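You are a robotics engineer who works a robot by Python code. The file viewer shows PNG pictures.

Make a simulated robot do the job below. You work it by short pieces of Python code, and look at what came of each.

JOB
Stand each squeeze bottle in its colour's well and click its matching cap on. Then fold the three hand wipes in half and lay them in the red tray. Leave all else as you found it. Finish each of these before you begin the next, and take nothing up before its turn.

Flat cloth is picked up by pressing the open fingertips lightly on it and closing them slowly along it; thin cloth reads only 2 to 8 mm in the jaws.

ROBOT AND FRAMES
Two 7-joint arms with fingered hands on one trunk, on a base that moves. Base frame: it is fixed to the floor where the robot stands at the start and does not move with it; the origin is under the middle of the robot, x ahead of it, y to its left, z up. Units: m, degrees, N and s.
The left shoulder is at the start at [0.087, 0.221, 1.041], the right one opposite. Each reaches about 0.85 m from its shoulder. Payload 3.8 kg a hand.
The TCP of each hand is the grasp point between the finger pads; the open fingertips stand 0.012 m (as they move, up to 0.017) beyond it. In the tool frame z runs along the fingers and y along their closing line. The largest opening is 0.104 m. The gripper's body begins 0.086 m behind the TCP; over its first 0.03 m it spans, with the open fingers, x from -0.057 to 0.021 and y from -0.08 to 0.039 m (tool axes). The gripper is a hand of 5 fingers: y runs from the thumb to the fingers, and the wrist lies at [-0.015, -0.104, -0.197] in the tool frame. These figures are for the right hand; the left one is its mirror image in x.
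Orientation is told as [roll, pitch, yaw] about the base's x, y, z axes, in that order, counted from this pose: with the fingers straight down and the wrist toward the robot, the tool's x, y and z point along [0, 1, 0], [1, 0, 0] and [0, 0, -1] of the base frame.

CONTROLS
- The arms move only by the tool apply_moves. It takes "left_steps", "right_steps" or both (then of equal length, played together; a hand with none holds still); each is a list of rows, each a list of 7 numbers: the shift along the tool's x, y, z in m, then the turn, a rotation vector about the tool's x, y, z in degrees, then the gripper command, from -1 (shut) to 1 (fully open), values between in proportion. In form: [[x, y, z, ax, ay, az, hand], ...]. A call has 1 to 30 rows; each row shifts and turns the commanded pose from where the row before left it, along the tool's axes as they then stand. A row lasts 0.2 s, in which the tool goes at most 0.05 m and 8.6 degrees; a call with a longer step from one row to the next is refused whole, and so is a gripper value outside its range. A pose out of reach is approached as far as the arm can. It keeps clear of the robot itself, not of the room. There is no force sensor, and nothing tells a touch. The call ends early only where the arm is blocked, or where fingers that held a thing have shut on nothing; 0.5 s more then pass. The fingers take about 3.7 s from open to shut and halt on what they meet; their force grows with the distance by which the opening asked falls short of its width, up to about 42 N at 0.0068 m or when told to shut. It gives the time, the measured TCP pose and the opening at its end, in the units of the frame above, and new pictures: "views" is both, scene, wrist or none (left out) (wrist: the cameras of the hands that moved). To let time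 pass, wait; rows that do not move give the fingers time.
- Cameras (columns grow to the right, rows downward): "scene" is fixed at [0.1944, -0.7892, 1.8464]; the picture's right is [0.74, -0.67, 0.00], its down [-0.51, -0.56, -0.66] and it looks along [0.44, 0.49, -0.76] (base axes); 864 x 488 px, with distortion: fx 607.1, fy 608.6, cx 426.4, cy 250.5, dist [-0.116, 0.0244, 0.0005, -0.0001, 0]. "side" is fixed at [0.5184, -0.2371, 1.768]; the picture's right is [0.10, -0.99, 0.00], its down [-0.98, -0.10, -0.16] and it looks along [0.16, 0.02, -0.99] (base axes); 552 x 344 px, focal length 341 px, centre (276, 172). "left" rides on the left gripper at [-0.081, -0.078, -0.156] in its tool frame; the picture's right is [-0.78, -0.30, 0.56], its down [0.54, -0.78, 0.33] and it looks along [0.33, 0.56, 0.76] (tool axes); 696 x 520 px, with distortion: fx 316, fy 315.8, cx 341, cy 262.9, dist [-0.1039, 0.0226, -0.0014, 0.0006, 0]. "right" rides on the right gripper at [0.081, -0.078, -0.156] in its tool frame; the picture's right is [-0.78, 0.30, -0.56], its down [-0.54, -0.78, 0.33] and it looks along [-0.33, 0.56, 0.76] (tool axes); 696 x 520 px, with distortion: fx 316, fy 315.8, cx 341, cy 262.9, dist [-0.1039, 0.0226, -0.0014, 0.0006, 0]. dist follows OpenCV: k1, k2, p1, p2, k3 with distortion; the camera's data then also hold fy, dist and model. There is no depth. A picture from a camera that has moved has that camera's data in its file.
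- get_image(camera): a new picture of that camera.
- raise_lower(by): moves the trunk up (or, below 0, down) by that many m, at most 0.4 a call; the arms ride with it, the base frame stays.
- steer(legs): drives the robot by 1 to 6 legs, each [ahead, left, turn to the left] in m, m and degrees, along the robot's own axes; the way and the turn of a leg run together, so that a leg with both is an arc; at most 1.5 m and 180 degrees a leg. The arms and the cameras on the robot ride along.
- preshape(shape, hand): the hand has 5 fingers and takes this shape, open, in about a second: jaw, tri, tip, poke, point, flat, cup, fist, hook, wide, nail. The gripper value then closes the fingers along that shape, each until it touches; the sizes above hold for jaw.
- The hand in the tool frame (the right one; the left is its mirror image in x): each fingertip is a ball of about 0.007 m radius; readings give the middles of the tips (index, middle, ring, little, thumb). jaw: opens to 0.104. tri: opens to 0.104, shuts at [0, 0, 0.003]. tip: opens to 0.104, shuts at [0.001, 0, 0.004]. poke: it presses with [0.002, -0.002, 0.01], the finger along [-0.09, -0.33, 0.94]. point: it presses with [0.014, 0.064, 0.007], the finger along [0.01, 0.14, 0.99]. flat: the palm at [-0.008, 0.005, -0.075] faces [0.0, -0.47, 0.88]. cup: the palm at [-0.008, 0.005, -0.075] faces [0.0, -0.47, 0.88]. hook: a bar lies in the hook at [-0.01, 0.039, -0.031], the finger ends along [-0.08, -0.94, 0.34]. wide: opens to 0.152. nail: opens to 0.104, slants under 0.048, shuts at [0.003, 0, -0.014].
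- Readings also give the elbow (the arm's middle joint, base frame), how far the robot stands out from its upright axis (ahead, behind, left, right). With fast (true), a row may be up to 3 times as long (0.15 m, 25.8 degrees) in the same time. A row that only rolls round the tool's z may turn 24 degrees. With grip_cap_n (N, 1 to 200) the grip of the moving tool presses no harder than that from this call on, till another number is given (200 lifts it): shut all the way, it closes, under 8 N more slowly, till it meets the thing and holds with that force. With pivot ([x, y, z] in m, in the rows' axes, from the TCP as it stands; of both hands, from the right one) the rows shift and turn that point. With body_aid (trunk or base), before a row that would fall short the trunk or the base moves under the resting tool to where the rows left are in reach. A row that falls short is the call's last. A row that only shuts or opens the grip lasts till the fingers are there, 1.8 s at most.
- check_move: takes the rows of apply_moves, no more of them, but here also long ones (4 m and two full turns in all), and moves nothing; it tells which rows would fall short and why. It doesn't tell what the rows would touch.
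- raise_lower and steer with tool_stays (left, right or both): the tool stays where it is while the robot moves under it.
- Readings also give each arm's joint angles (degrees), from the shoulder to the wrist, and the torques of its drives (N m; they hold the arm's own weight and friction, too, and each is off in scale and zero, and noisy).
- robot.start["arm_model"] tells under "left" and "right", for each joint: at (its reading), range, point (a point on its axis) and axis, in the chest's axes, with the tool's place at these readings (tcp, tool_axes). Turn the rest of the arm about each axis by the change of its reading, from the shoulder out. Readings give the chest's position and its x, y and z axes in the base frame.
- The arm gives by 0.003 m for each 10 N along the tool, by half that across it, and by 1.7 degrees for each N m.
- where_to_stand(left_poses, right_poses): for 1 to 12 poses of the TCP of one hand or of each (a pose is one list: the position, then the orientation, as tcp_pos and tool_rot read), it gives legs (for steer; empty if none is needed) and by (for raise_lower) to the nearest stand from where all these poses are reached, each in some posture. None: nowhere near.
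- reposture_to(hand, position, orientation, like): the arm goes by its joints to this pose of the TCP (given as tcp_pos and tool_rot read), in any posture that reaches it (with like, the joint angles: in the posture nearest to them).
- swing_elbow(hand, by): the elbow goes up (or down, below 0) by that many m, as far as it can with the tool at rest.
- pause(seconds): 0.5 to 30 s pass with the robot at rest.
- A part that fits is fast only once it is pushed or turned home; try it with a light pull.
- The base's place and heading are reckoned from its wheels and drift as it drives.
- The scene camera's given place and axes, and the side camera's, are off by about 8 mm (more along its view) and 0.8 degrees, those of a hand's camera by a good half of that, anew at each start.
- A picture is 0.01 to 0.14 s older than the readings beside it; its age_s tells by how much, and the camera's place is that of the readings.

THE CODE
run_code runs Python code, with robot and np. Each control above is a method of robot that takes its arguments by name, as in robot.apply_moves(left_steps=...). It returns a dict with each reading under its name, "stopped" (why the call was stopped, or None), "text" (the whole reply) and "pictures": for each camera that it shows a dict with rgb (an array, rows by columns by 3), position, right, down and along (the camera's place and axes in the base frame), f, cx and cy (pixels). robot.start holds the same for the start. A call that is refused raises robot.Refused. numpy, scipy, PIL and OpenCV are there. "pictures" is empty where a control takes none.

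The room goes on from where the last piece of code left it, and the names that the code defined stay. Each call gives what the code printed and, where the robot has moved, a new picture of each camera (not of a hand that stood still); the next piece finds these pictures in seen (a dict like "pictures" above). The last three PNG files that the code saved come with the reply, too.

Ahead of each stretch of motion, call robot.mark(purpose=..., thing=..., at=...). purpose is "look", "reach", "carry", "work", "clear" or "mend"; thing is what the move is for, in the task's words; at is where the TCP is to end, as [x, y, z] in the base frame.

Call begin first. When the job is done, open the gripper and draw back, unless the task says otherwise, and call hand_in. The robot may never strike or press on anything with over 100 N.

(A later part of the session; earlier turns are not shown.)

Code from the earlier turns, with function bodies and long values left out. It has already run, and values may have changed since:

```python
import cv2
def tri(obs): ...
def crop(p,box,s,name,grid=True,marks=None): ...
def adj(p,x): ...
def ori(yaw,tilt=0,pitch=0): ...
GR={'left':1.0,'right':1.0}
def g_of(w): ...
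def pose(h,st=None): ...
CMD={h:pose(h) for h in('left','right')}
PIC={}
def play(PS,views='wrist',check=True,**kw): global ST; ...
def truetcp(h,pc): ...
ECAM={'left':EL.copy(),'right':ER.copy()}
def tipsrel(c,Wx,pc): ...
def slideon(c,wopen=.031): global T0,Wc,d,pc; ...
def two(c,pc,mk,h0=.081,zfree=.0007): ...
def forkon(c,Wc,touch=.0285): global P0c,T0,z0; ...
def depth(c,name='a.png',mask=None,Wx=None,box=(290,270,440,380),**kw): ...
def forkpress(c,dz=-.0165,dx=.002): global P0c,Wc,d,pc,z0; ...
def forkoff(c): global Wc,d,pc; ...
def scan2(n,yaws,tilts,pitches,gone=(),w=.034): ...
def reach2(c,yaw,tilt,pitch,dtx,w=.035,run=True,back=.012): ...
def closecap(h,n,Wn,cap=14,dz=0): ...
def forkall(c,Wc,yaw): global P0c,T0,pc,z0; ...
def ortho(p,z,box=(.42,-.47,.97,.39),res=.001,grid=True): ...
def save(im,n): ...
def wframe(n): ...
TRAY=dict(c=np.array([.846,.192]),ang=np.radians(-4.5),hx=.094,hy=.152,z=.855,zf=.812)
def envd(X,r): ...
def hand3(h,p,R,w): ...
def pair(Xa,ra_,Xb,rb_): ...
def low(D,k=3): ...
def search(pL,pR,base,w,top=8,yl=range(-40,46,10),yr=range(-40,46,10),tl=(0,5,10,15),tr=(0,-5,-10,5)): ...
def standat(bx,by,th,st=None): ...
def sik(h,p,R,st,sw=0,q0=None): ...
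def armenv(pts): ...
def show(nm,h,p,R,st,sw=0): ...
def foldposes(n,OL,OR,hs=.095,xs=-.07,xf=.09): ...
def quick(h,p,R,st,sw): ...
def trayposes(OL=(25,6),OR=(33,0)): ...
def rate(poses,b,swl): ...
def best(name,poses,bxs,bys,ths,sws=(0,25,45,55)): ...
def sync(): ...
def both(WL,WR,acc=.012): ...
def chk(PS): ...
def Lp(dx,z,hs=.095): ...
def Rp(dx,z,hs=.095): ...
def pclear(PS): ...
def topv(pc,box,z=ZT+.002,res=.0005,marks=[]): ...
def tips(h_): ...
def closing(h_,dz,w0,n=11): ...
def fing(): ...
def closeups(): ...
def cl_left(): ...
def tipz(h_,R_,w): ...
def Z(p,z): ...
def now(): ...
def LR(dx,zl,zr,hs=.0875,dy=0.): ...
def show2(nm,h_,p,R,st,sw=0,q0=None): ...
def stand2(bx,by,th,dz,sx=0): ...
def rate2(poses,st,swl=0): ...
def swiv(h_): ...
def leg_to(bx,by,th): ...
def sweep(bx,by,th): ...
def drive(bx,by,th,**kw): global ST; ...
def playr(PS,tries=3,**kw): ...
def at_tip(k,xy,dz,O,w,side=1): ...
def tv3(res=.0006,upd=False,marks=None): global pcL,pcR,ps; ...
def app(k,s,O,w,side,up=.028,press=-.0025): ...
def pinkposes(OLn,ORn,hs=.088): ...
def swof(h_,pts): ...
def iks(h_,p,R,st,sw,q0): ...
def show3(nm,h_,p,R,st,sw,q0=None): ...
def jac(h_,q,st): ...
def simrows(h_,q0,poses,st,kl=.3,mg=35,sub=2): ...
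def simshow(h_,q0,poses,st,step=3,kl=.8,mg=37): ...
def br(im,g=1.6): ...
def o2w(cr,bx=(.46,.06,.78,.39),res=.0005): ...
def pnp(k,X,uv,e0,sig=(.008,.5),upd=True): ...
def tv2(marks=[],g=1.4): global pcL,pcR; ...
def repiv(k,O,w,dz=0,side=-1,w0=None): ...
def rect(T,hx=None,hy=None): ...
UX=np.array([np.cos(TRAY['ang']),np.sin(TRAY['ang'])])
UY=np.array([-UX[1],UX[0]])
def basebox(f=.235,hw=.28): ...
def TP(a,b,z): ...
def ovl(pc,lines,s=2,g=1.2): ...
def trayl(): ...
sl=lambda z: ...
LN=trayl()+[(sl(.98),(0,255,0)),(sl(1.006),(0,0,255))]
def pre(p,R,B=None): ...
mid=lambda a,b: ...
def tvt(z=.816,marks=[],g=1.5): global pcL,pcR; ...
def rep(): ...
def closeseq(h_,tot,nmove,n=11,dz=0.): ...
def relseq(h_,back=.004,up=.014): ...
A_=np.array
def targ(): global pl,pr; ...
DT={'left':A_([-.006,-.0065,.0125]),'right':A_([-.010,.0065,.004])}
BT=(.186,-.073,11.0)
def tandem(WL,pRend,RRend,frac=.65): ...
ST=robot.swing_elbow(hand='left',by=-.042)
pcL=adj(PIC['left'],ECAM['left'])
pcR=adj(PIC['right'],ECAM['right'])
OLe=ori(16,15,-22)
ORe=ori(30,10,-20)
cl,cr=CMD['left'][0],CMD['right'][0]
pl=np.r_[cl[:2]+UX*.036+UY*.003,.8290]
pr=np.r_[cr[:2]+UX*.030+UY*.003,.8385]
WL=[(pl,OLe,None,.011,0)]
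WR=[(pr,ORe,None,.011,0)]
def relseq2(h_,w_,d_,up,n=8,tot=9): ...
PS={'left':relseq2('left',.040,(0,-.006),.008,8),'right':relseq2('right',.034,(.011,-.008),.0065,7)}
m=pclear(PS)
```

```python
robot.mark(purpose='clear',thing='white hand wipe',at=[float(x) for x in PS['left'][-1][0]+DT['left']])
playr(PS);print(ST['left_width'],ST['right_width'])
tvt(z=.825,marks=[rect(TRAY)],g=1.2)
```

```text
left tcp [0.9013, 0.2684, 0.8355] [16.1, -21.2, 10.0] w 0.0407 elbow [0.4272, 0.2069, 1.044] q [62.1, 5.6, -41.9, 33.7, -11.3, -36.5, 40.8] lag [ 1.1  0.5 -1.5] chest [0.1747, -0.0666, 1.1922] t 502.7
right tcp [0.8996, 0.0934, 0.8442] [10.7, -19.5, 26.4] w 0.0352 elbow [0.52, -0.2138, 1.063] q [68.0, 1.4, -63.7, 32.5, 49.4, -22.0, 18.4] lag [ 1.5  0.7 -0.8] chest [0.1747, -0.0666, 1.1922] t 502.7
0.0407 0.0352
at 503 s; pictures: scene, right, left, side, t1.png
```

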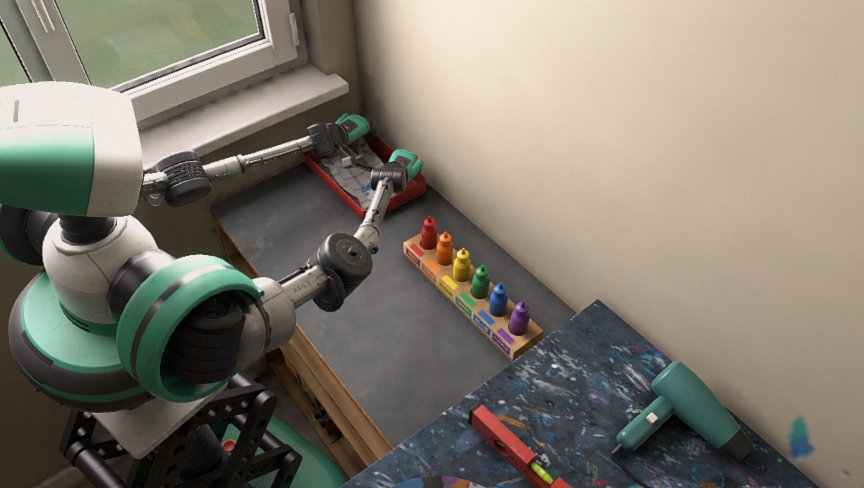

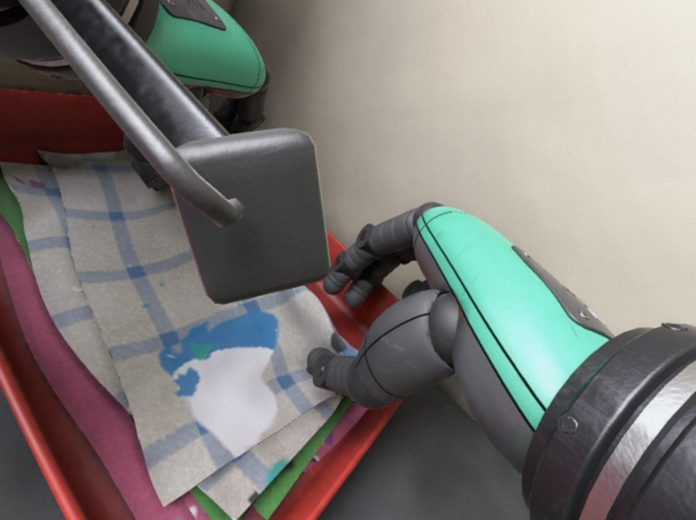

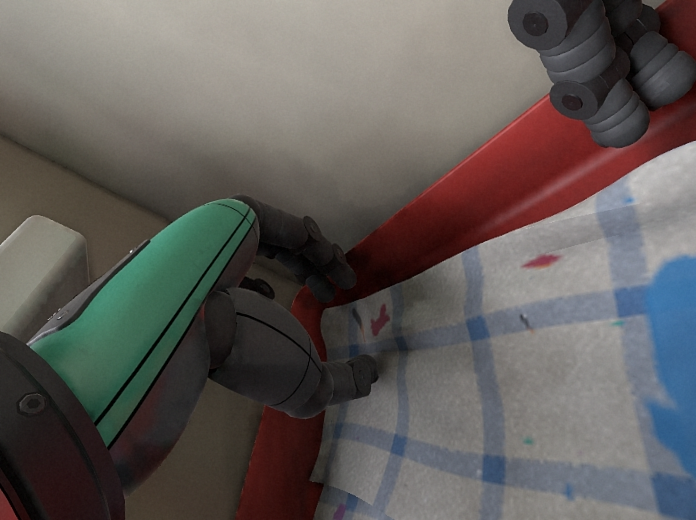

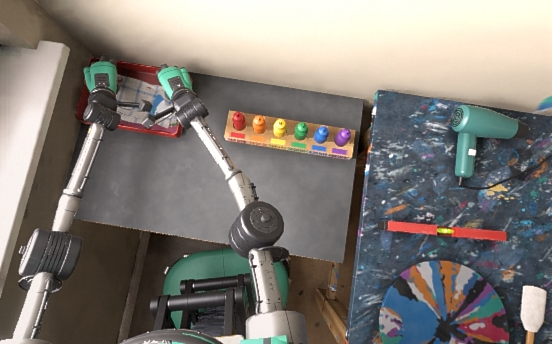

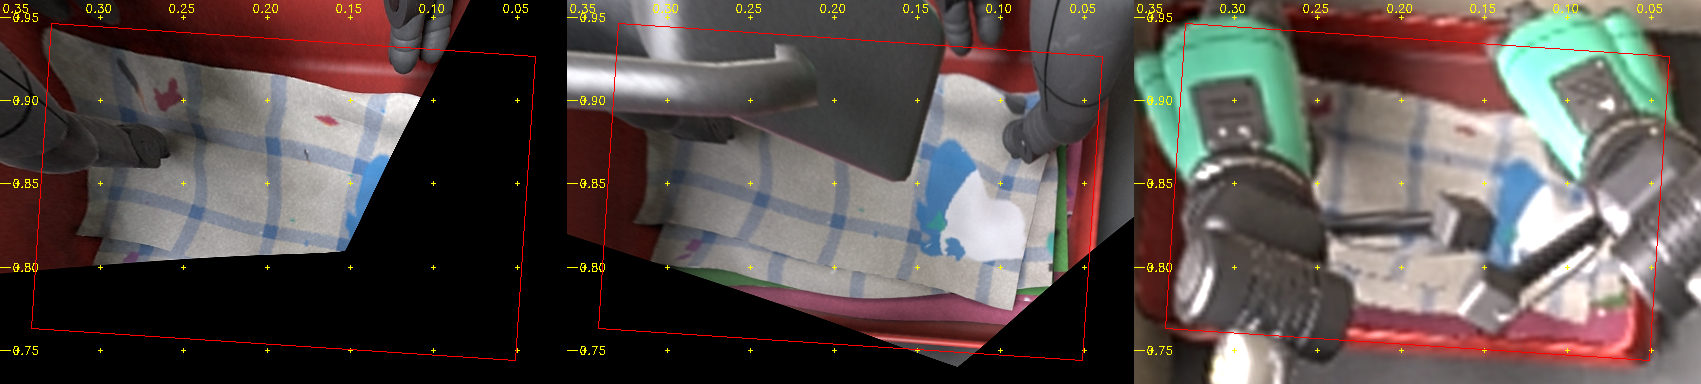

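```python
OLh=ori(16,13,-12);ORh=ori(30,9,-12);wh=.036
ZC={'left':.8103+.008,'right':.8205+.008}     # told tip height on the pressed stack
tl=A_([.838,.277]);tr=A_([.800,.110])
pl=at_tip('left',tl,.024,OLh,wh,-1);pr=at_tip('right',tr,.024,ORh,wh,-1)
WL=[(CMD['left'][0]+[-.010,0,.016],None,None,.014,.015),(pl,OLh,g_of(wh),.02,0)]
WR=[(CMD['right'][0]+[-.012,0,.016],None,None,.014,.015),(pr,ORh,g_of(wh),.022,0)]
PS=both(WL,WR);m=pclear(PS)
QL=simshow('left',A_(ST['left_joint angles']),PS['left'],ST,2,kl=.55,mg=30);print(pl,pr)
```

```text
rows 6 [('l.sill', 10), ('r.tray', 11), ('l.tray', 12), ('r.wall', 21)] pair 12
    0 [0.9  0.27 0.84] [ 59   9 -41  42  -9 -40  39] sw -50 err 0 elbow [0.41 0.22 1.03] [('sill', 39)]
    2 [0.88 0.27 0.85] [ 58  12 -40  49  -4 -46  35] sw -50 err 0 elbow [0.41 0.24 1.03] [('sill', 25)]
    4 [0.87 0.29 0.85] [ 59  13 -39  49   3 -51  29] sw -51 err 0 elbow [0.41 0.24 1.03] [('sill', 20)]
    5 [0.87 0.29 0.85] [ 59  13 -38  49   4 -52  28] sw -51 err 0 elbow [0.41 0.25 1.03] [('sill', 19)]
[0.8674 0.2883 0.8502] [0.8313 0.1143 0.8605]
at 503 s; pictures: none, as the robot has not moved
```

```python
OLh=ori(16,14,-11);tl=A_([.838,.273]);tr=A_([.800,.108])
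pl=at_tip('left',tl,.022,OLh,wh,-1);pr=at_tip('right',tr,.022,ORh,wh,-1)
WL[-1]=(pl,OLh,g_of(wh),.02,0);WR[-1]=(pr,ORh,g_of(wh),.022,0)
PS=both(WL,WR);m=pclear(PS)
if m>.006:
    robot.mark(purpose='reach',thing='white hand wipe',at=[float(x) for x in pl+DT['left']])
    playr(PS);print(swiv('left'))
    tvt(z=.825,marks=[rect(TRAY)]+[tips(h_)[2] for h_ in('left','right')],g=1.2)
    save(np.hstack([br(cv2.resize(PIC[k]['rgb'],None,fx=1.4,fy=1.4,interpolation=cv2.INTER_CUBIC),1.3) for k in('left','right')]),'a.png')
```

```text
rows 6 [('r.tray', 11), ('l.tray', 12), ('l.sill', 15), ('r.wall', 21)] pair 7
left tcp [0.8686, 0.2849, 0.846] [14.1, -10.4, 13.0] w 0.0355 elbow [0.4198, 0.23, 1.043] q [61.3, 9.9, -38.4, 43.0, 2.9, -51.0, 27.2] lag [ 1.   0.6 -1.8] chest [0.1745, -0.0665, 1.1928] t 505.1
right tcp [0.8325, 0.1131, 0.8582] [9.2, -12.0, 28.1] w 0.0363 elbow [0.52, -0.2501, 1.05] q [65.3, 8.4, -65.7, 56.5, 36.9, -40.5, 36.3] lag [ 1.2  0.8 -0.3] chest [0.1745, -0.0665, 1.1928] t 505.1
(-52.1, [('sill', 36), ('lwall', 89)])
at 505 s; pictures: scene, right, left, side, t1.png, a.png
```

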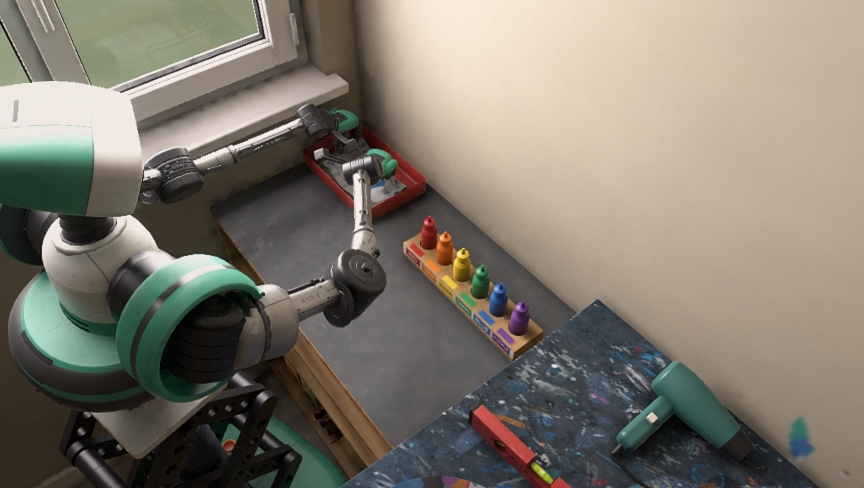

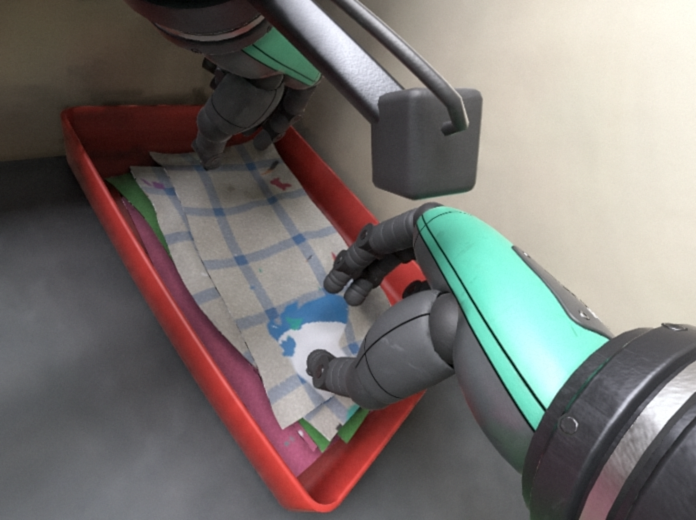

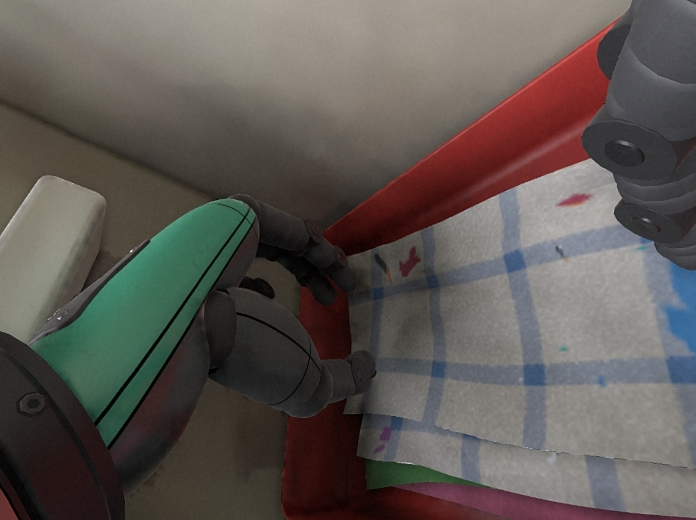

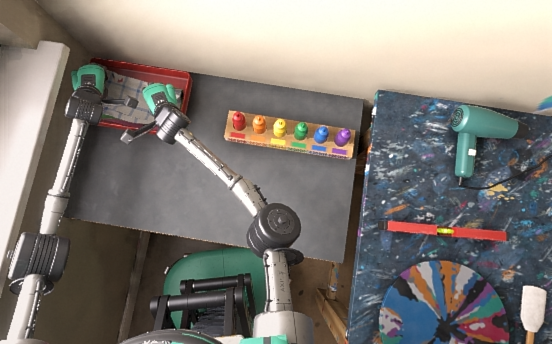

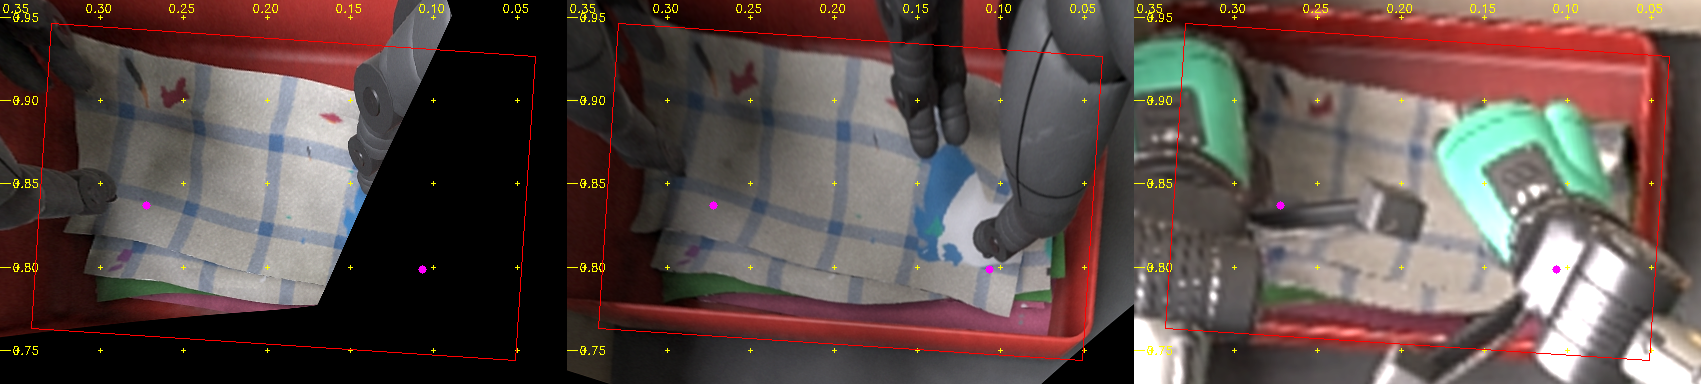

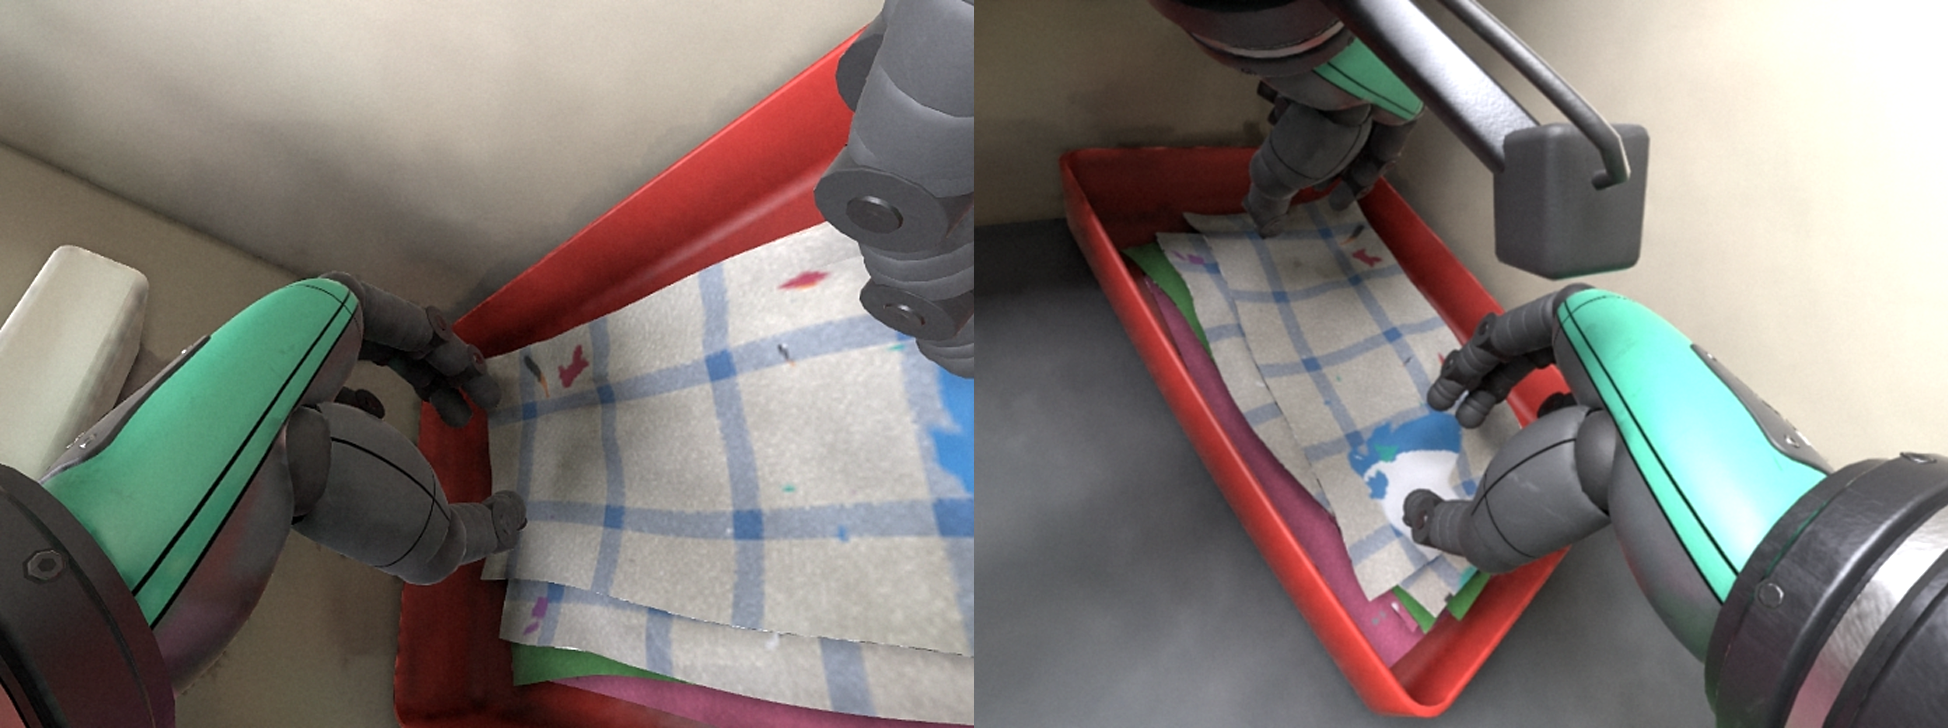

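```python
save(np.hstack([br(crop(PIC['left'],(330,240,570,480),4,'a.png'),1.3),br(crop(PIC['right'],(110,100,350,340),4,'a.png'),1.5)]),'a.png')
for nm,a,b in[('A',(438,370),(221.5,212)),('B',(534,375),(242,261)),('topL',(345,413.5),(150,152)),('botL',(357,456),(131,168)),('C',(433,282),(253,191)),('D',(514,261),(298,238))]:
    X,r_=tri([(pcL,a),(pcR,b)]);print(nm,X.round(4),np.round(r_,1).tolist())
for h_,pc_ in(('left',pcL),('right',pcR)):
    print(h_,'thumb centre by cam',(truetcp(h_,pc_)+pose(h_)[1]@A_(ST[h_+'_fingertips'][4])).round(4),'told',(pose(h_)[0]+pose(h_)[1]@A_(ST[h_+'_fingertips'][4])).round(4))
```

```text
A [0.8315 0.238  0.8348] [[2.3, -0.4], [-0.6, -1.4]]
B [0.8225 0.1986 0.8268] [[3.4, -1.3], [-1.3, -1.5]]
topL [0.8203 0.3174 0.8278] [[-0.8, -0.1], [0.1, 0.6]]
botL [0.7959 0.2992 0.8334] [[0.7, 0.1], [-0.1, -0.6]]
C [0.8873 0.253  0.8168] [[-9.7, 5.6], [5.1, 5.8]]
D [0.8653 0.1887 0.8412] [[1.7, -1.2], [-0.8, -0.7]]
left thumb centre by cam [0.8389 0.2737 0.8514] told [0.8443 0.2796 0.8381]
right thumb centre by cam [0.7996 0.1077 0.8541] told [0.8099 0.1012 0.85  ]
at 505 s; pictures: a.png
```

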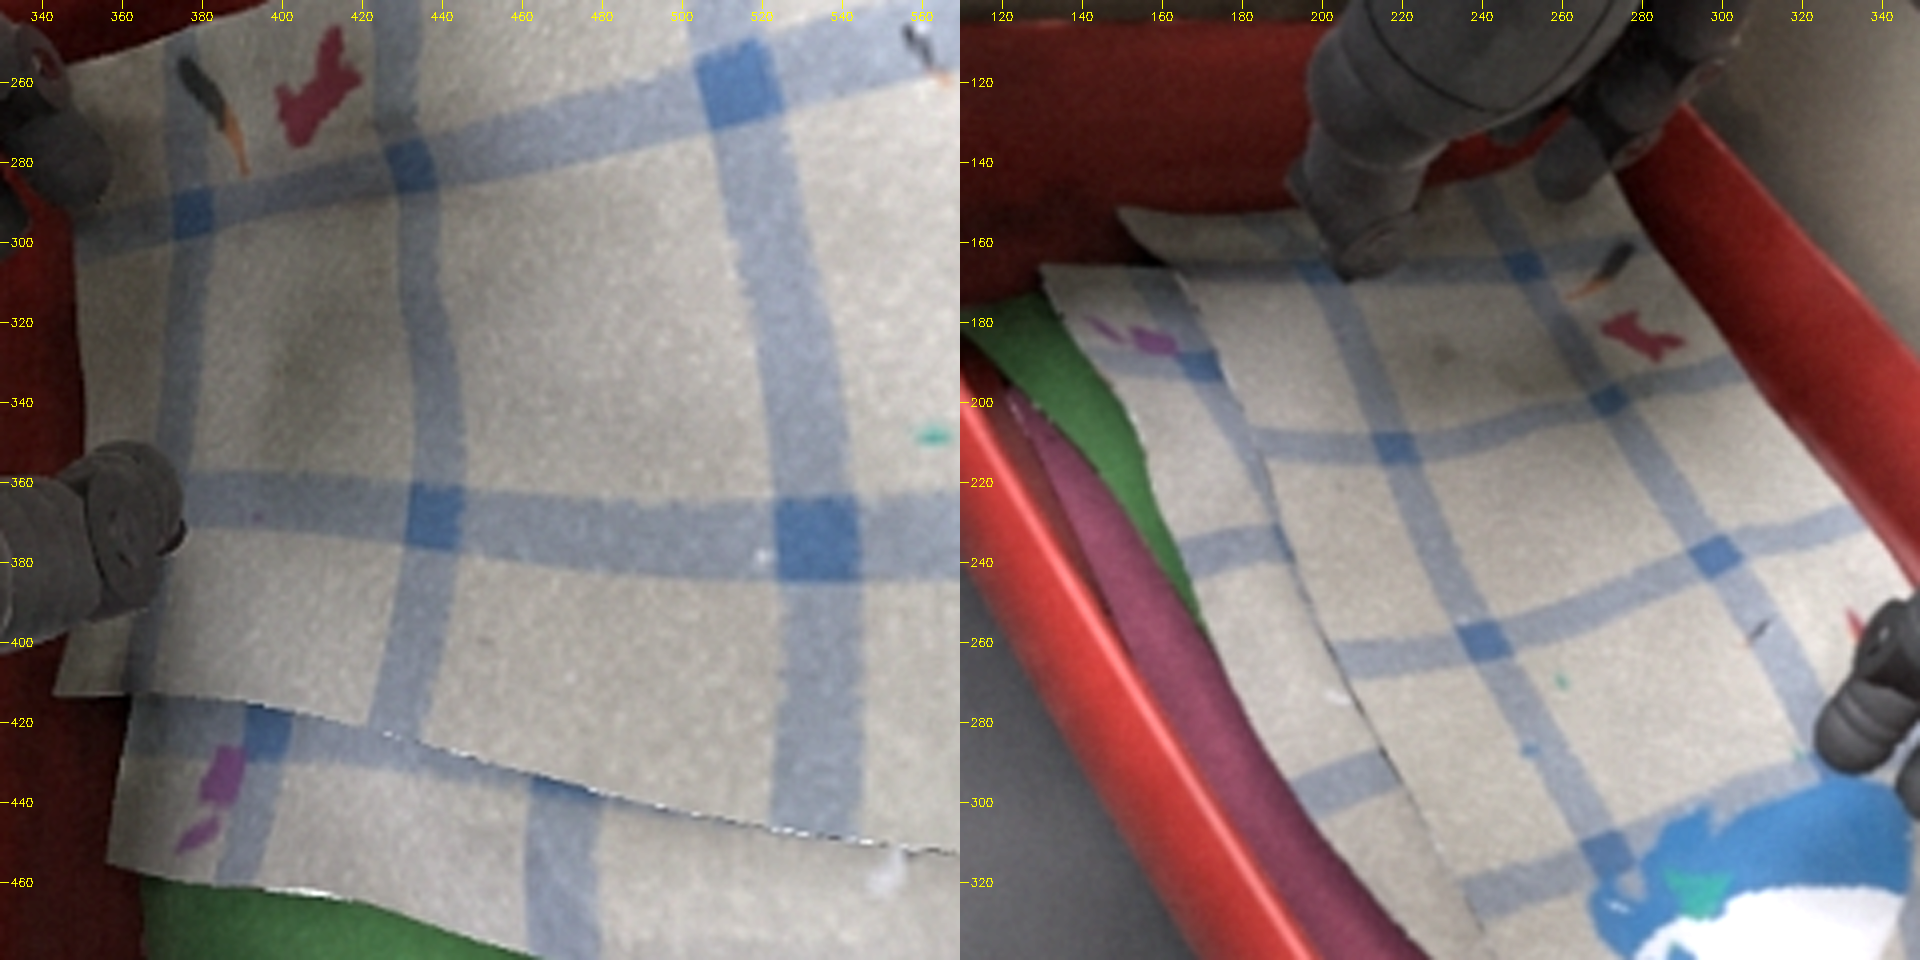

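```python
pl=at_tip('left',tl,.0005,OLh,wh,-1);pr=at_tip('right',tr,.0005,ORh,wh,-1)
PS=both([(pl,None,None,.008,0)],[(pr,None,None,.008,0)]);m=pclear(PS)
robot.mark(purpose='reach',thing='white hand wipe',at=[float(x) for x in pl+DT['left']])
playr(PS);rep();closeups();PRE={k:PIC[k] for k in('left','right')}
tvt(z=.827,marks=[rect(TRAY)]+[tips(h_)[2] for h_ in('left','right')],g=1.2)
```

```text
rows 3 [('l.sill', 20), ('r.tray', 27), ('l.tray', 29), ('l.lwall', 46)] pair 7
left tcp [0.8681, 0.285, 0.8245] [14.1, -10.4, 13.0] w 0.0355 elbow [0.421, 0.223, 1.042] q [61.1, 8.6, -38.8, 38.7, 1.6, -47.4, 28.5] lag [ 0.5  0.7 -1.8] chest [0.1745, -0.0665, 1.1928] t 506.3
right tcp [0.8325, 0.113, 0.8366] [9.2, -12.0, 28.1] w 0.0363 elbow [0.516, -0.2439, 1.0439] q [64.0, 7.0, -66.0, 53.2, 36.3, -37.6, 35.6] lag [ 1.2  0.7 -0.4] chest [0.1745, -0.0665, 1.1928] t 506.3
left [[-7.8, 24.6, 4.1], [8.8, 24.7, 4.5], [-0.5, -25.9, 3.3]] z-ZC [ 4.9  8.5 -1.7] [20.64, -1.24, 3.17, 6.35, -0.41, 0.49, -0.01]
right [[8.8, 25.0, 4.4], [-9.4, 25.0, 3.7], [-0.3, -26.7, 2.7]] z-ZC [10.4  8.3 -0.1] [17.29, -1.41, 5.26, 4.56, -0.07, 0.88, -0.11]
at 506 s; pictures: scene, right, left, side, c1.png, t1.png
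```

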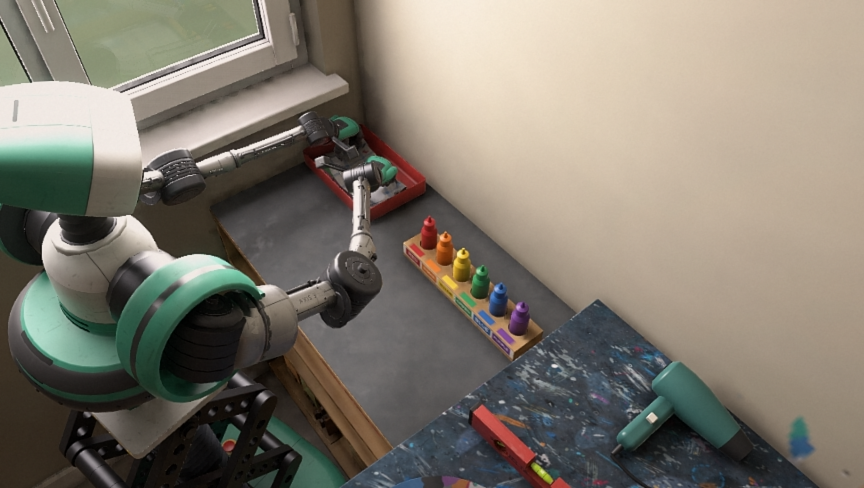

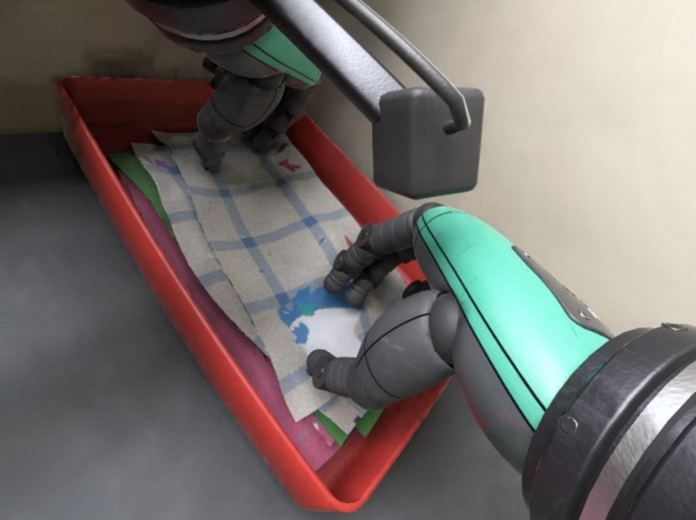

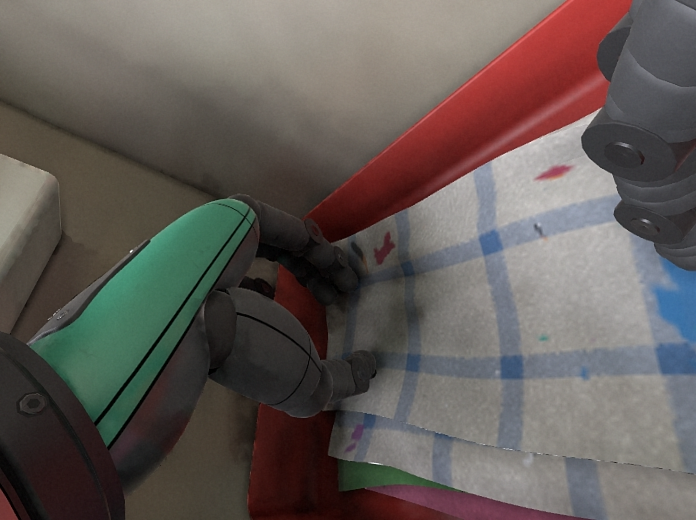

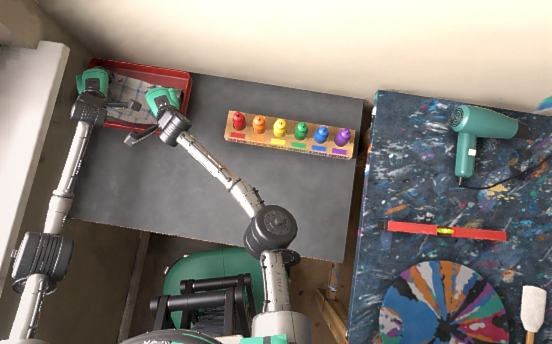

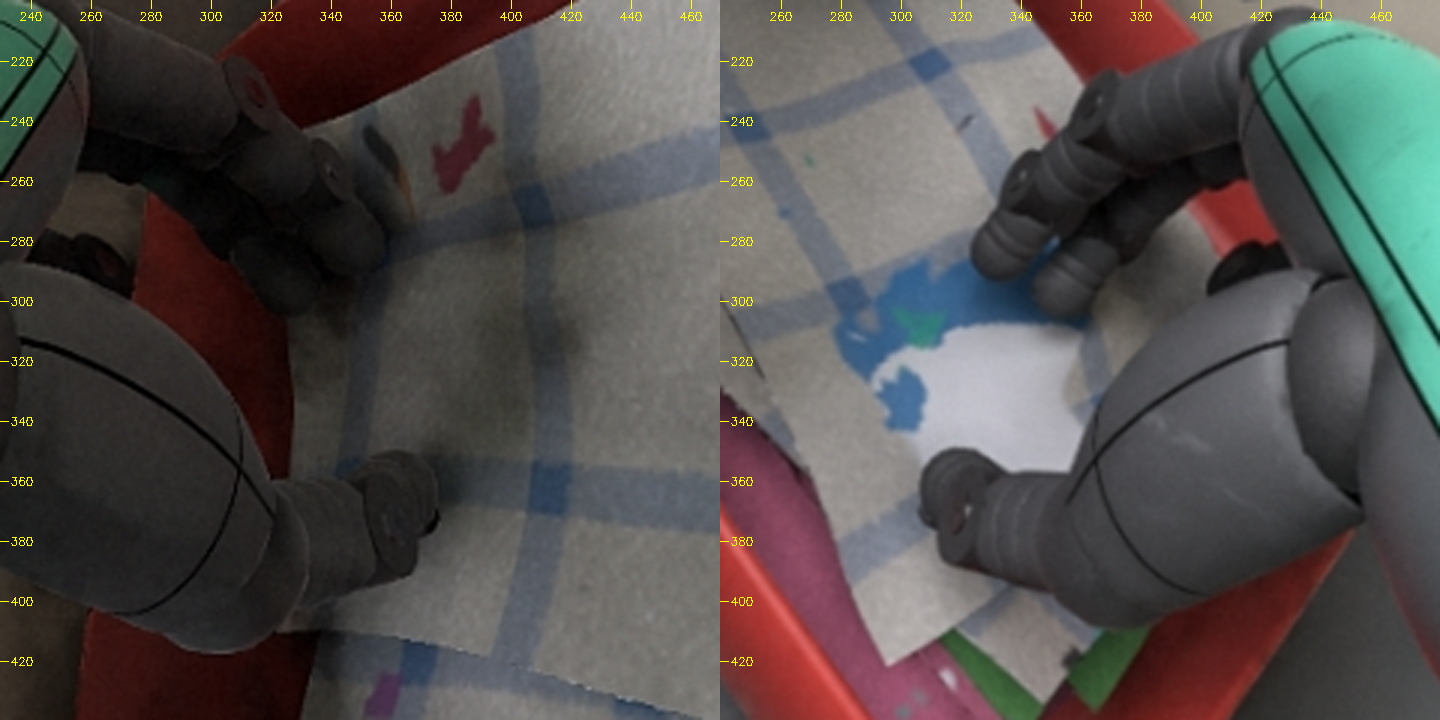

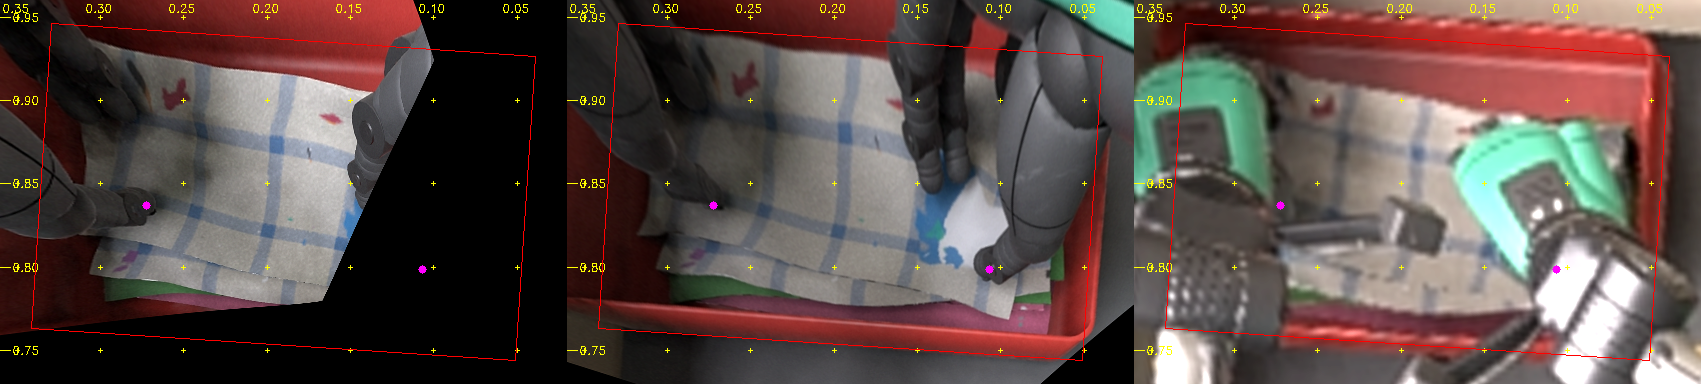

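```python
a0,b0=CMD['left'][0].copy(),CMD['right'][0].copy()
print('full',end=' ');pclear(both([(a0+[-.022,-.012,0],None,None,.005,0)],[(b0+[.008,-.018,0],None,None,.005,0)]))
PS=both([(a0+[-.011,-.005,0],None,None,.004,0)],[(b0+[.003,-.010,0],None,None,.004,0)]);m=pclear(PS)
if m>.002:
    robot.mark(purpose='work',thing='white hand wipe',at=[float(x) for x in a0+[-.022,-.012,0]+DT['left']])
    playr(PS);rep()
    tvt(z=.827,marks=[rect(TRAY)]+[tips(h_)[2] for h_ in('left','right')],g=1.2)
```

```text
full rows 5 [('r.tray', 16), ('l.tray', 30), ('l.sill', 34), ('l.lwall', 49)] pair 11
rows 3 [('r.tray', 24), ('l.tray', 31), ('l.sill', 34), ('l.lwall', 48)] pair 11
left tcp [0.858, 0.2799, 0.8251] [14.2, -10.4, 13.0] w 0.0355 elbow [0.4101, 0.2321, 1.0289] q [58.0, 10.6, -38.7, 45.8, 1.1, -50.7, 29.4] lag [ 1.4  0.6 -1.2] chest [0.1744, -0.0666, 1.1928] t 507.2
right tcp [0.8353, 0.1032, 0.8367] [9.3, -12.0, 28.0] w 0.0363 elbow [0.516, -0.2522, 1.0429] q [63.7, 8.5, -65.7, 54.3, 37.2, -37.6, 34.6] lag [ 1.   0.9 -0.3] chest [0.1744, -0.0666, 1.1928] t 507.2
left [[-7.8, 24.6, 4.1], [8.8, 24.7, 4.5], [-0.5, -25.9, 3.3]] z-ZC [ 5.4  9.1 -1.1] [20.13, -0.49, 3.79, 5.57, -0.39, 0.52, -0.11]
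right [[8.8, 25.0, 4.4], [-9.4, 25.0, 3.7], [-0.3, -26.7, 2.7]] z-ZC [10.5  8.3 -0. ] [18.15, -1.73, 5.47, 3.86, -0.08, 0.94, -0.11]
at 507 s; pictures: scene, right, left, side, t1.png
```

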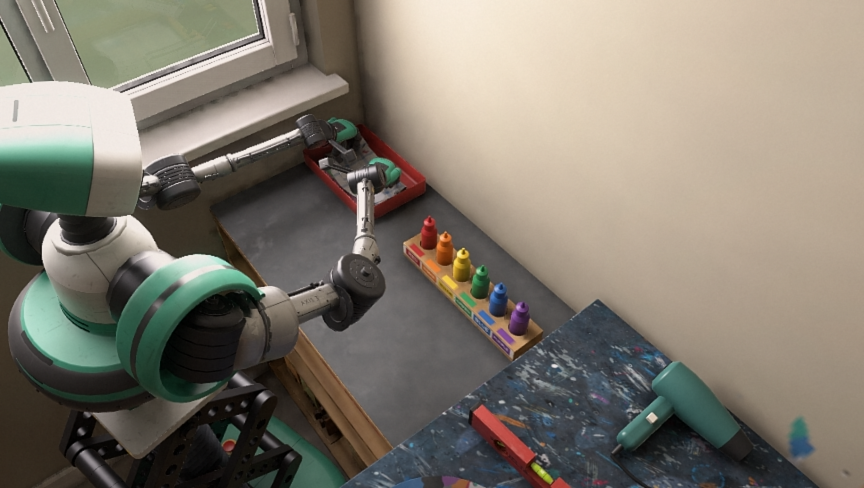

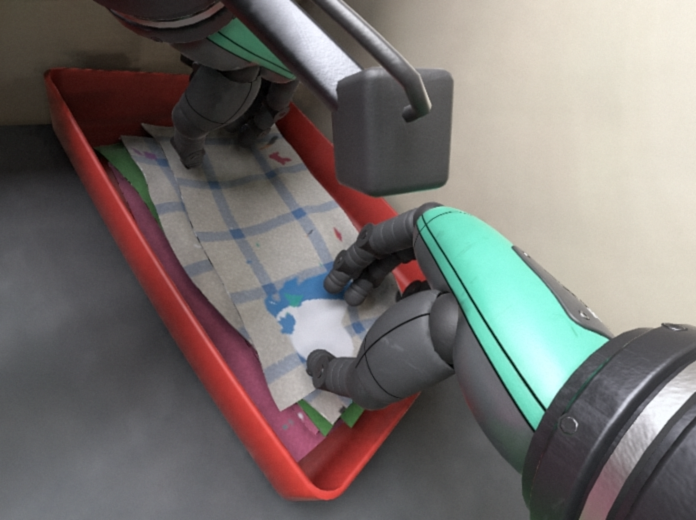

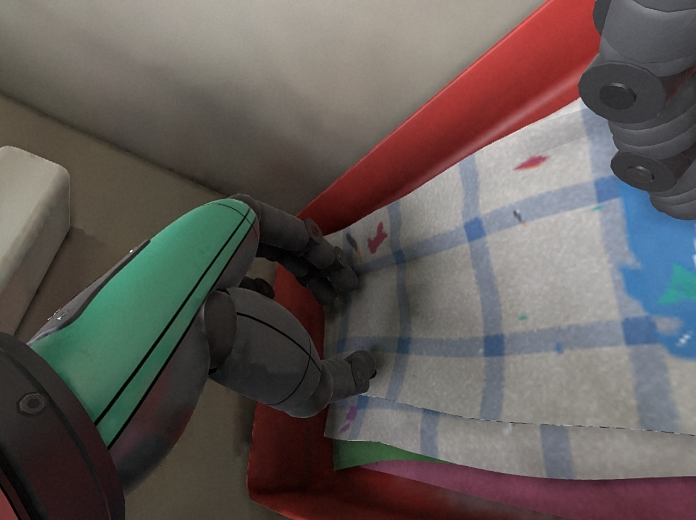

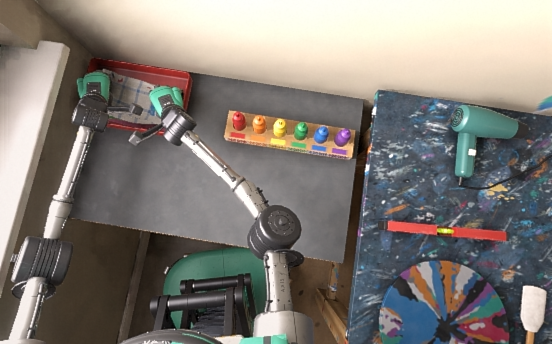

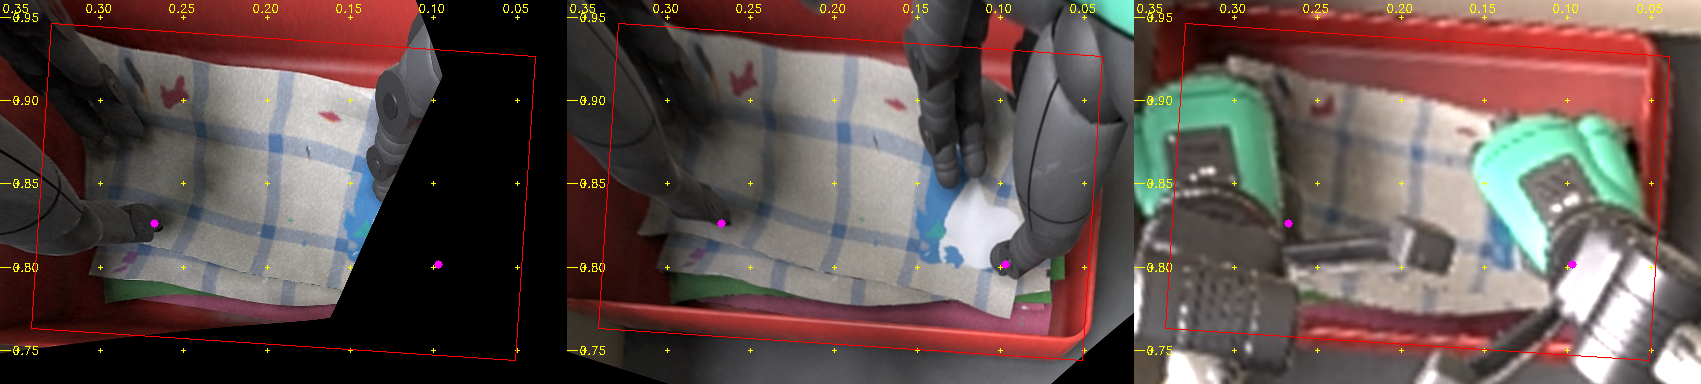

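```python
PS={'left':[(CMD['left'][0]+[.001,0,-.003],CMD['left'][1],GR['left'])]*2,'right':[(CMD['right'][0]+[-.001,.004,-.003],CMD['right'][1],GR['right'])]*2}
playr(PS);rep()
for k in('left','right'): PIC[k]=robot.get_image(camera=k)['pictures'][k]
closeups()
```

```text
left tcp [0.8585, 0.2801, 0.8221] [14.2, -10.4, 13.0] w 0.0355 elbow [0.4109, 0.23, 1.0298] q [58.2, 10.3, -38.7, 44.7, 1.0, -50.1, 29.4] lag [ 0.9  0.8 -1.2] chest [0.1743, -0.0667, 1.1928] t 508.1
right tcp [0.8345, 0.1065, 0.834] [9.2, -12.0, 28.1] w 0.0363 elbow [0.5161, -0.248, 1.0431] q [63.6, 7.8, -65.8, 53.4, 36.8, -37.2, 34.8] lag [ 1.2  0.2 -0. ] chest [0.1743, -0.0667, 1.1928] t 508.1
left [[-7.8, 24.6, 4.1], [8.8, 24.7, 4.5], [-0.5, -25.9, 3.3]] z-ZC [ 2.4  6.1 -4.1] [19.74, -1.23, 3.32, 6.04, -0.36, 0.58, -0.15]
right [[8.8, 25.0, 4.4], [-9.4, 25.0, 3.7], [-0.3, -26.7, 2.7]] z-ZC [ 7.8  5.7 -2.7] [17.97, -2.14, 5.34, 4.31, -0.11, 0.85, -0.04]
at 508 s; pictures: scene, right, side, c1.png
```

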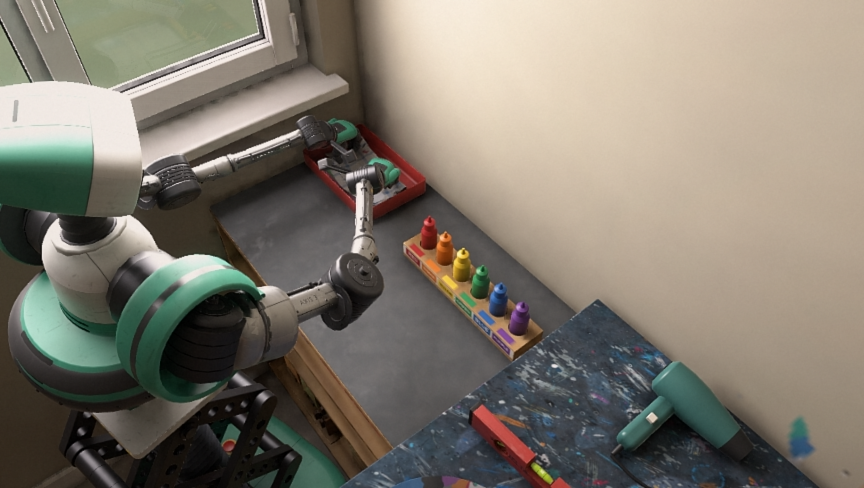

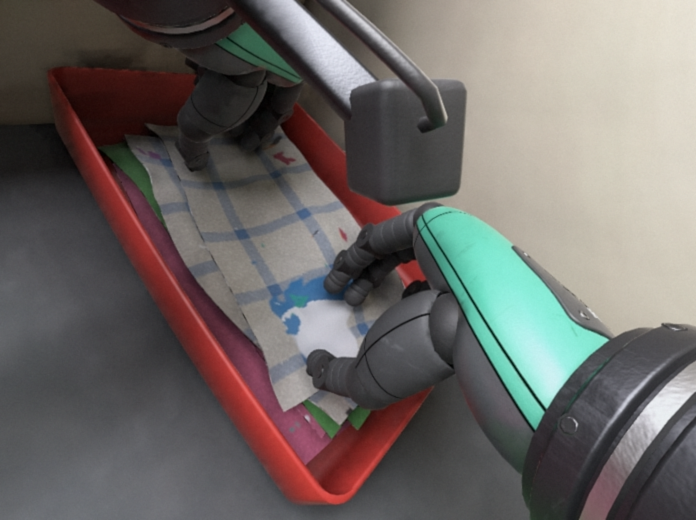

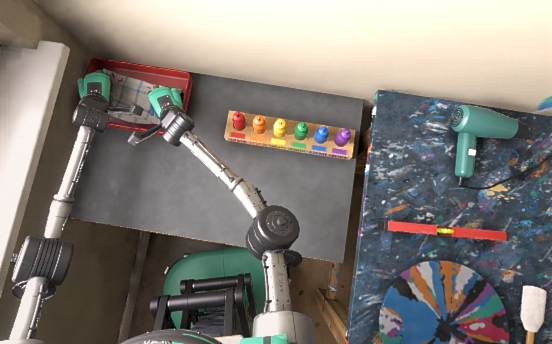

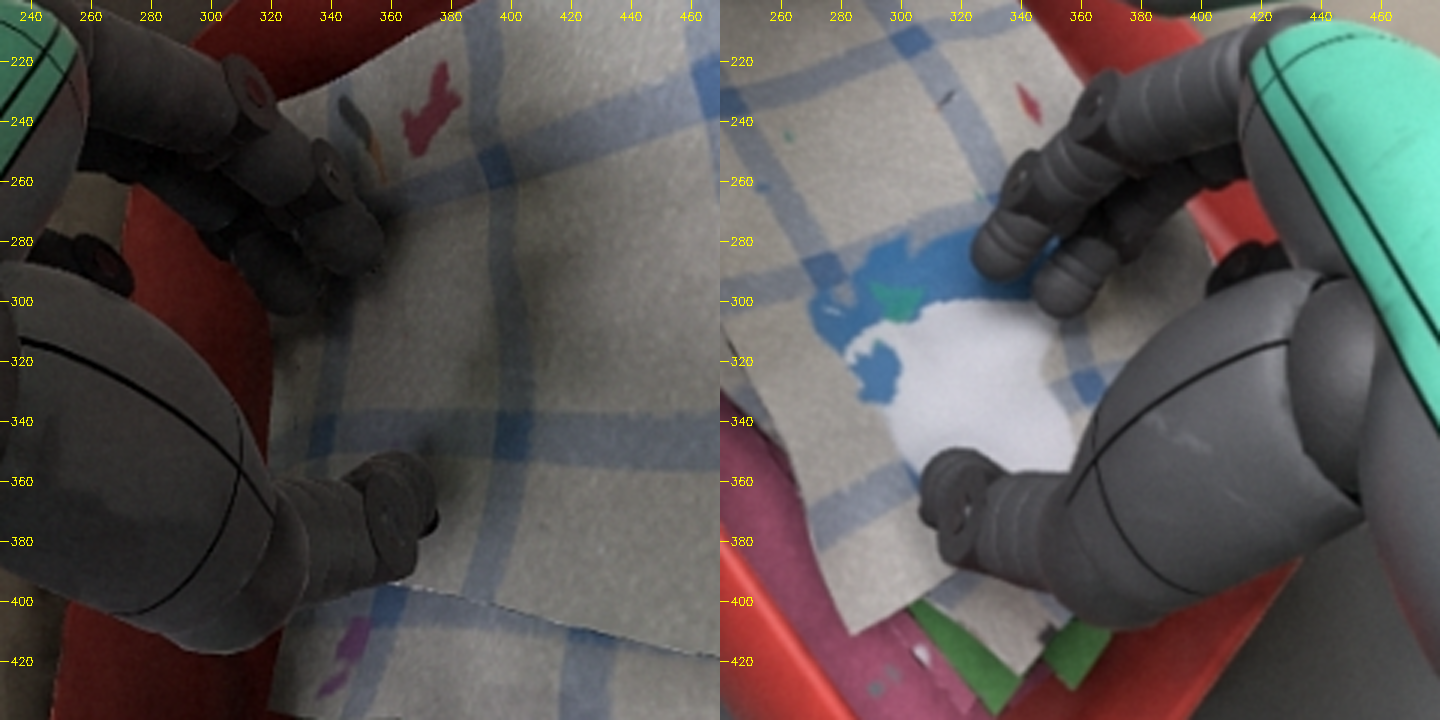

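```python
a0,b0=CMD['left'][0].copy(),CMD['right'][0].copy()
PS=both([(a0+[-.008,-.004,-.0003],None,None,.004,0)],[(b0+[.003,-.008,-.001],None,None,.004,0)]);m=pclear(PS)
playr(PS);rep()
tvt(z=.824,marks=[rect(TRAY)]+[tips(h_)[2] for h_ in('left','right')],g=1.2);closeups()
```

```text
rows 3 [('r.tray', 18), ('l.tray', 33), ('l.sill', 39), ('l.lwall', 53)] pair 17
left tcp [0.8512, 0.2764, 0.8223] [14.2, -10.4, 13.0] w 0.0337 elbow [0.404, 0.235, 1.0221] q [56.2, 11.5, -38.7, 49.0, 0.6, -52.1, 30.0] lag [ 1.6  1.1 -0.7] chest [0.1744, -0.0666, 1.1928] t 509.1
right tcp [0.8374, 0.0985, 0.8332] [9.2, -12.0, 28.0] w 0.0363 elbow [0.516, -0.254, 1.0421] q [63.4, 8.9, -65.5, 54.0, 37.6, -37.0, 33.9] lag [1.1 0.2 0.2] chest [0.1744, -0.0666, 1.1928] t 509.1
left [[-7.8, 24.6, 4.1], [8.8, 24.7, 4.5], [0.5, -24.5, 3.1]] z-ZC [ 2.6  6.3 -3.3] [18.95, -0.99, 3.74, 5.63, -0.24, 0.42, -0.08]
right [[8.8, 25.0, 4.4], [-9.4, 25.0, 3.7], [-0.3, -26.7, 2.7]] z-ZC [ 7.   4.9 -3.5] [17.42, -1.47, 5.33, 4.17, -0.14, 0.84, -0.07]
at 509 s; pictures: scene, right, left, side, t1.png, c1.png
```

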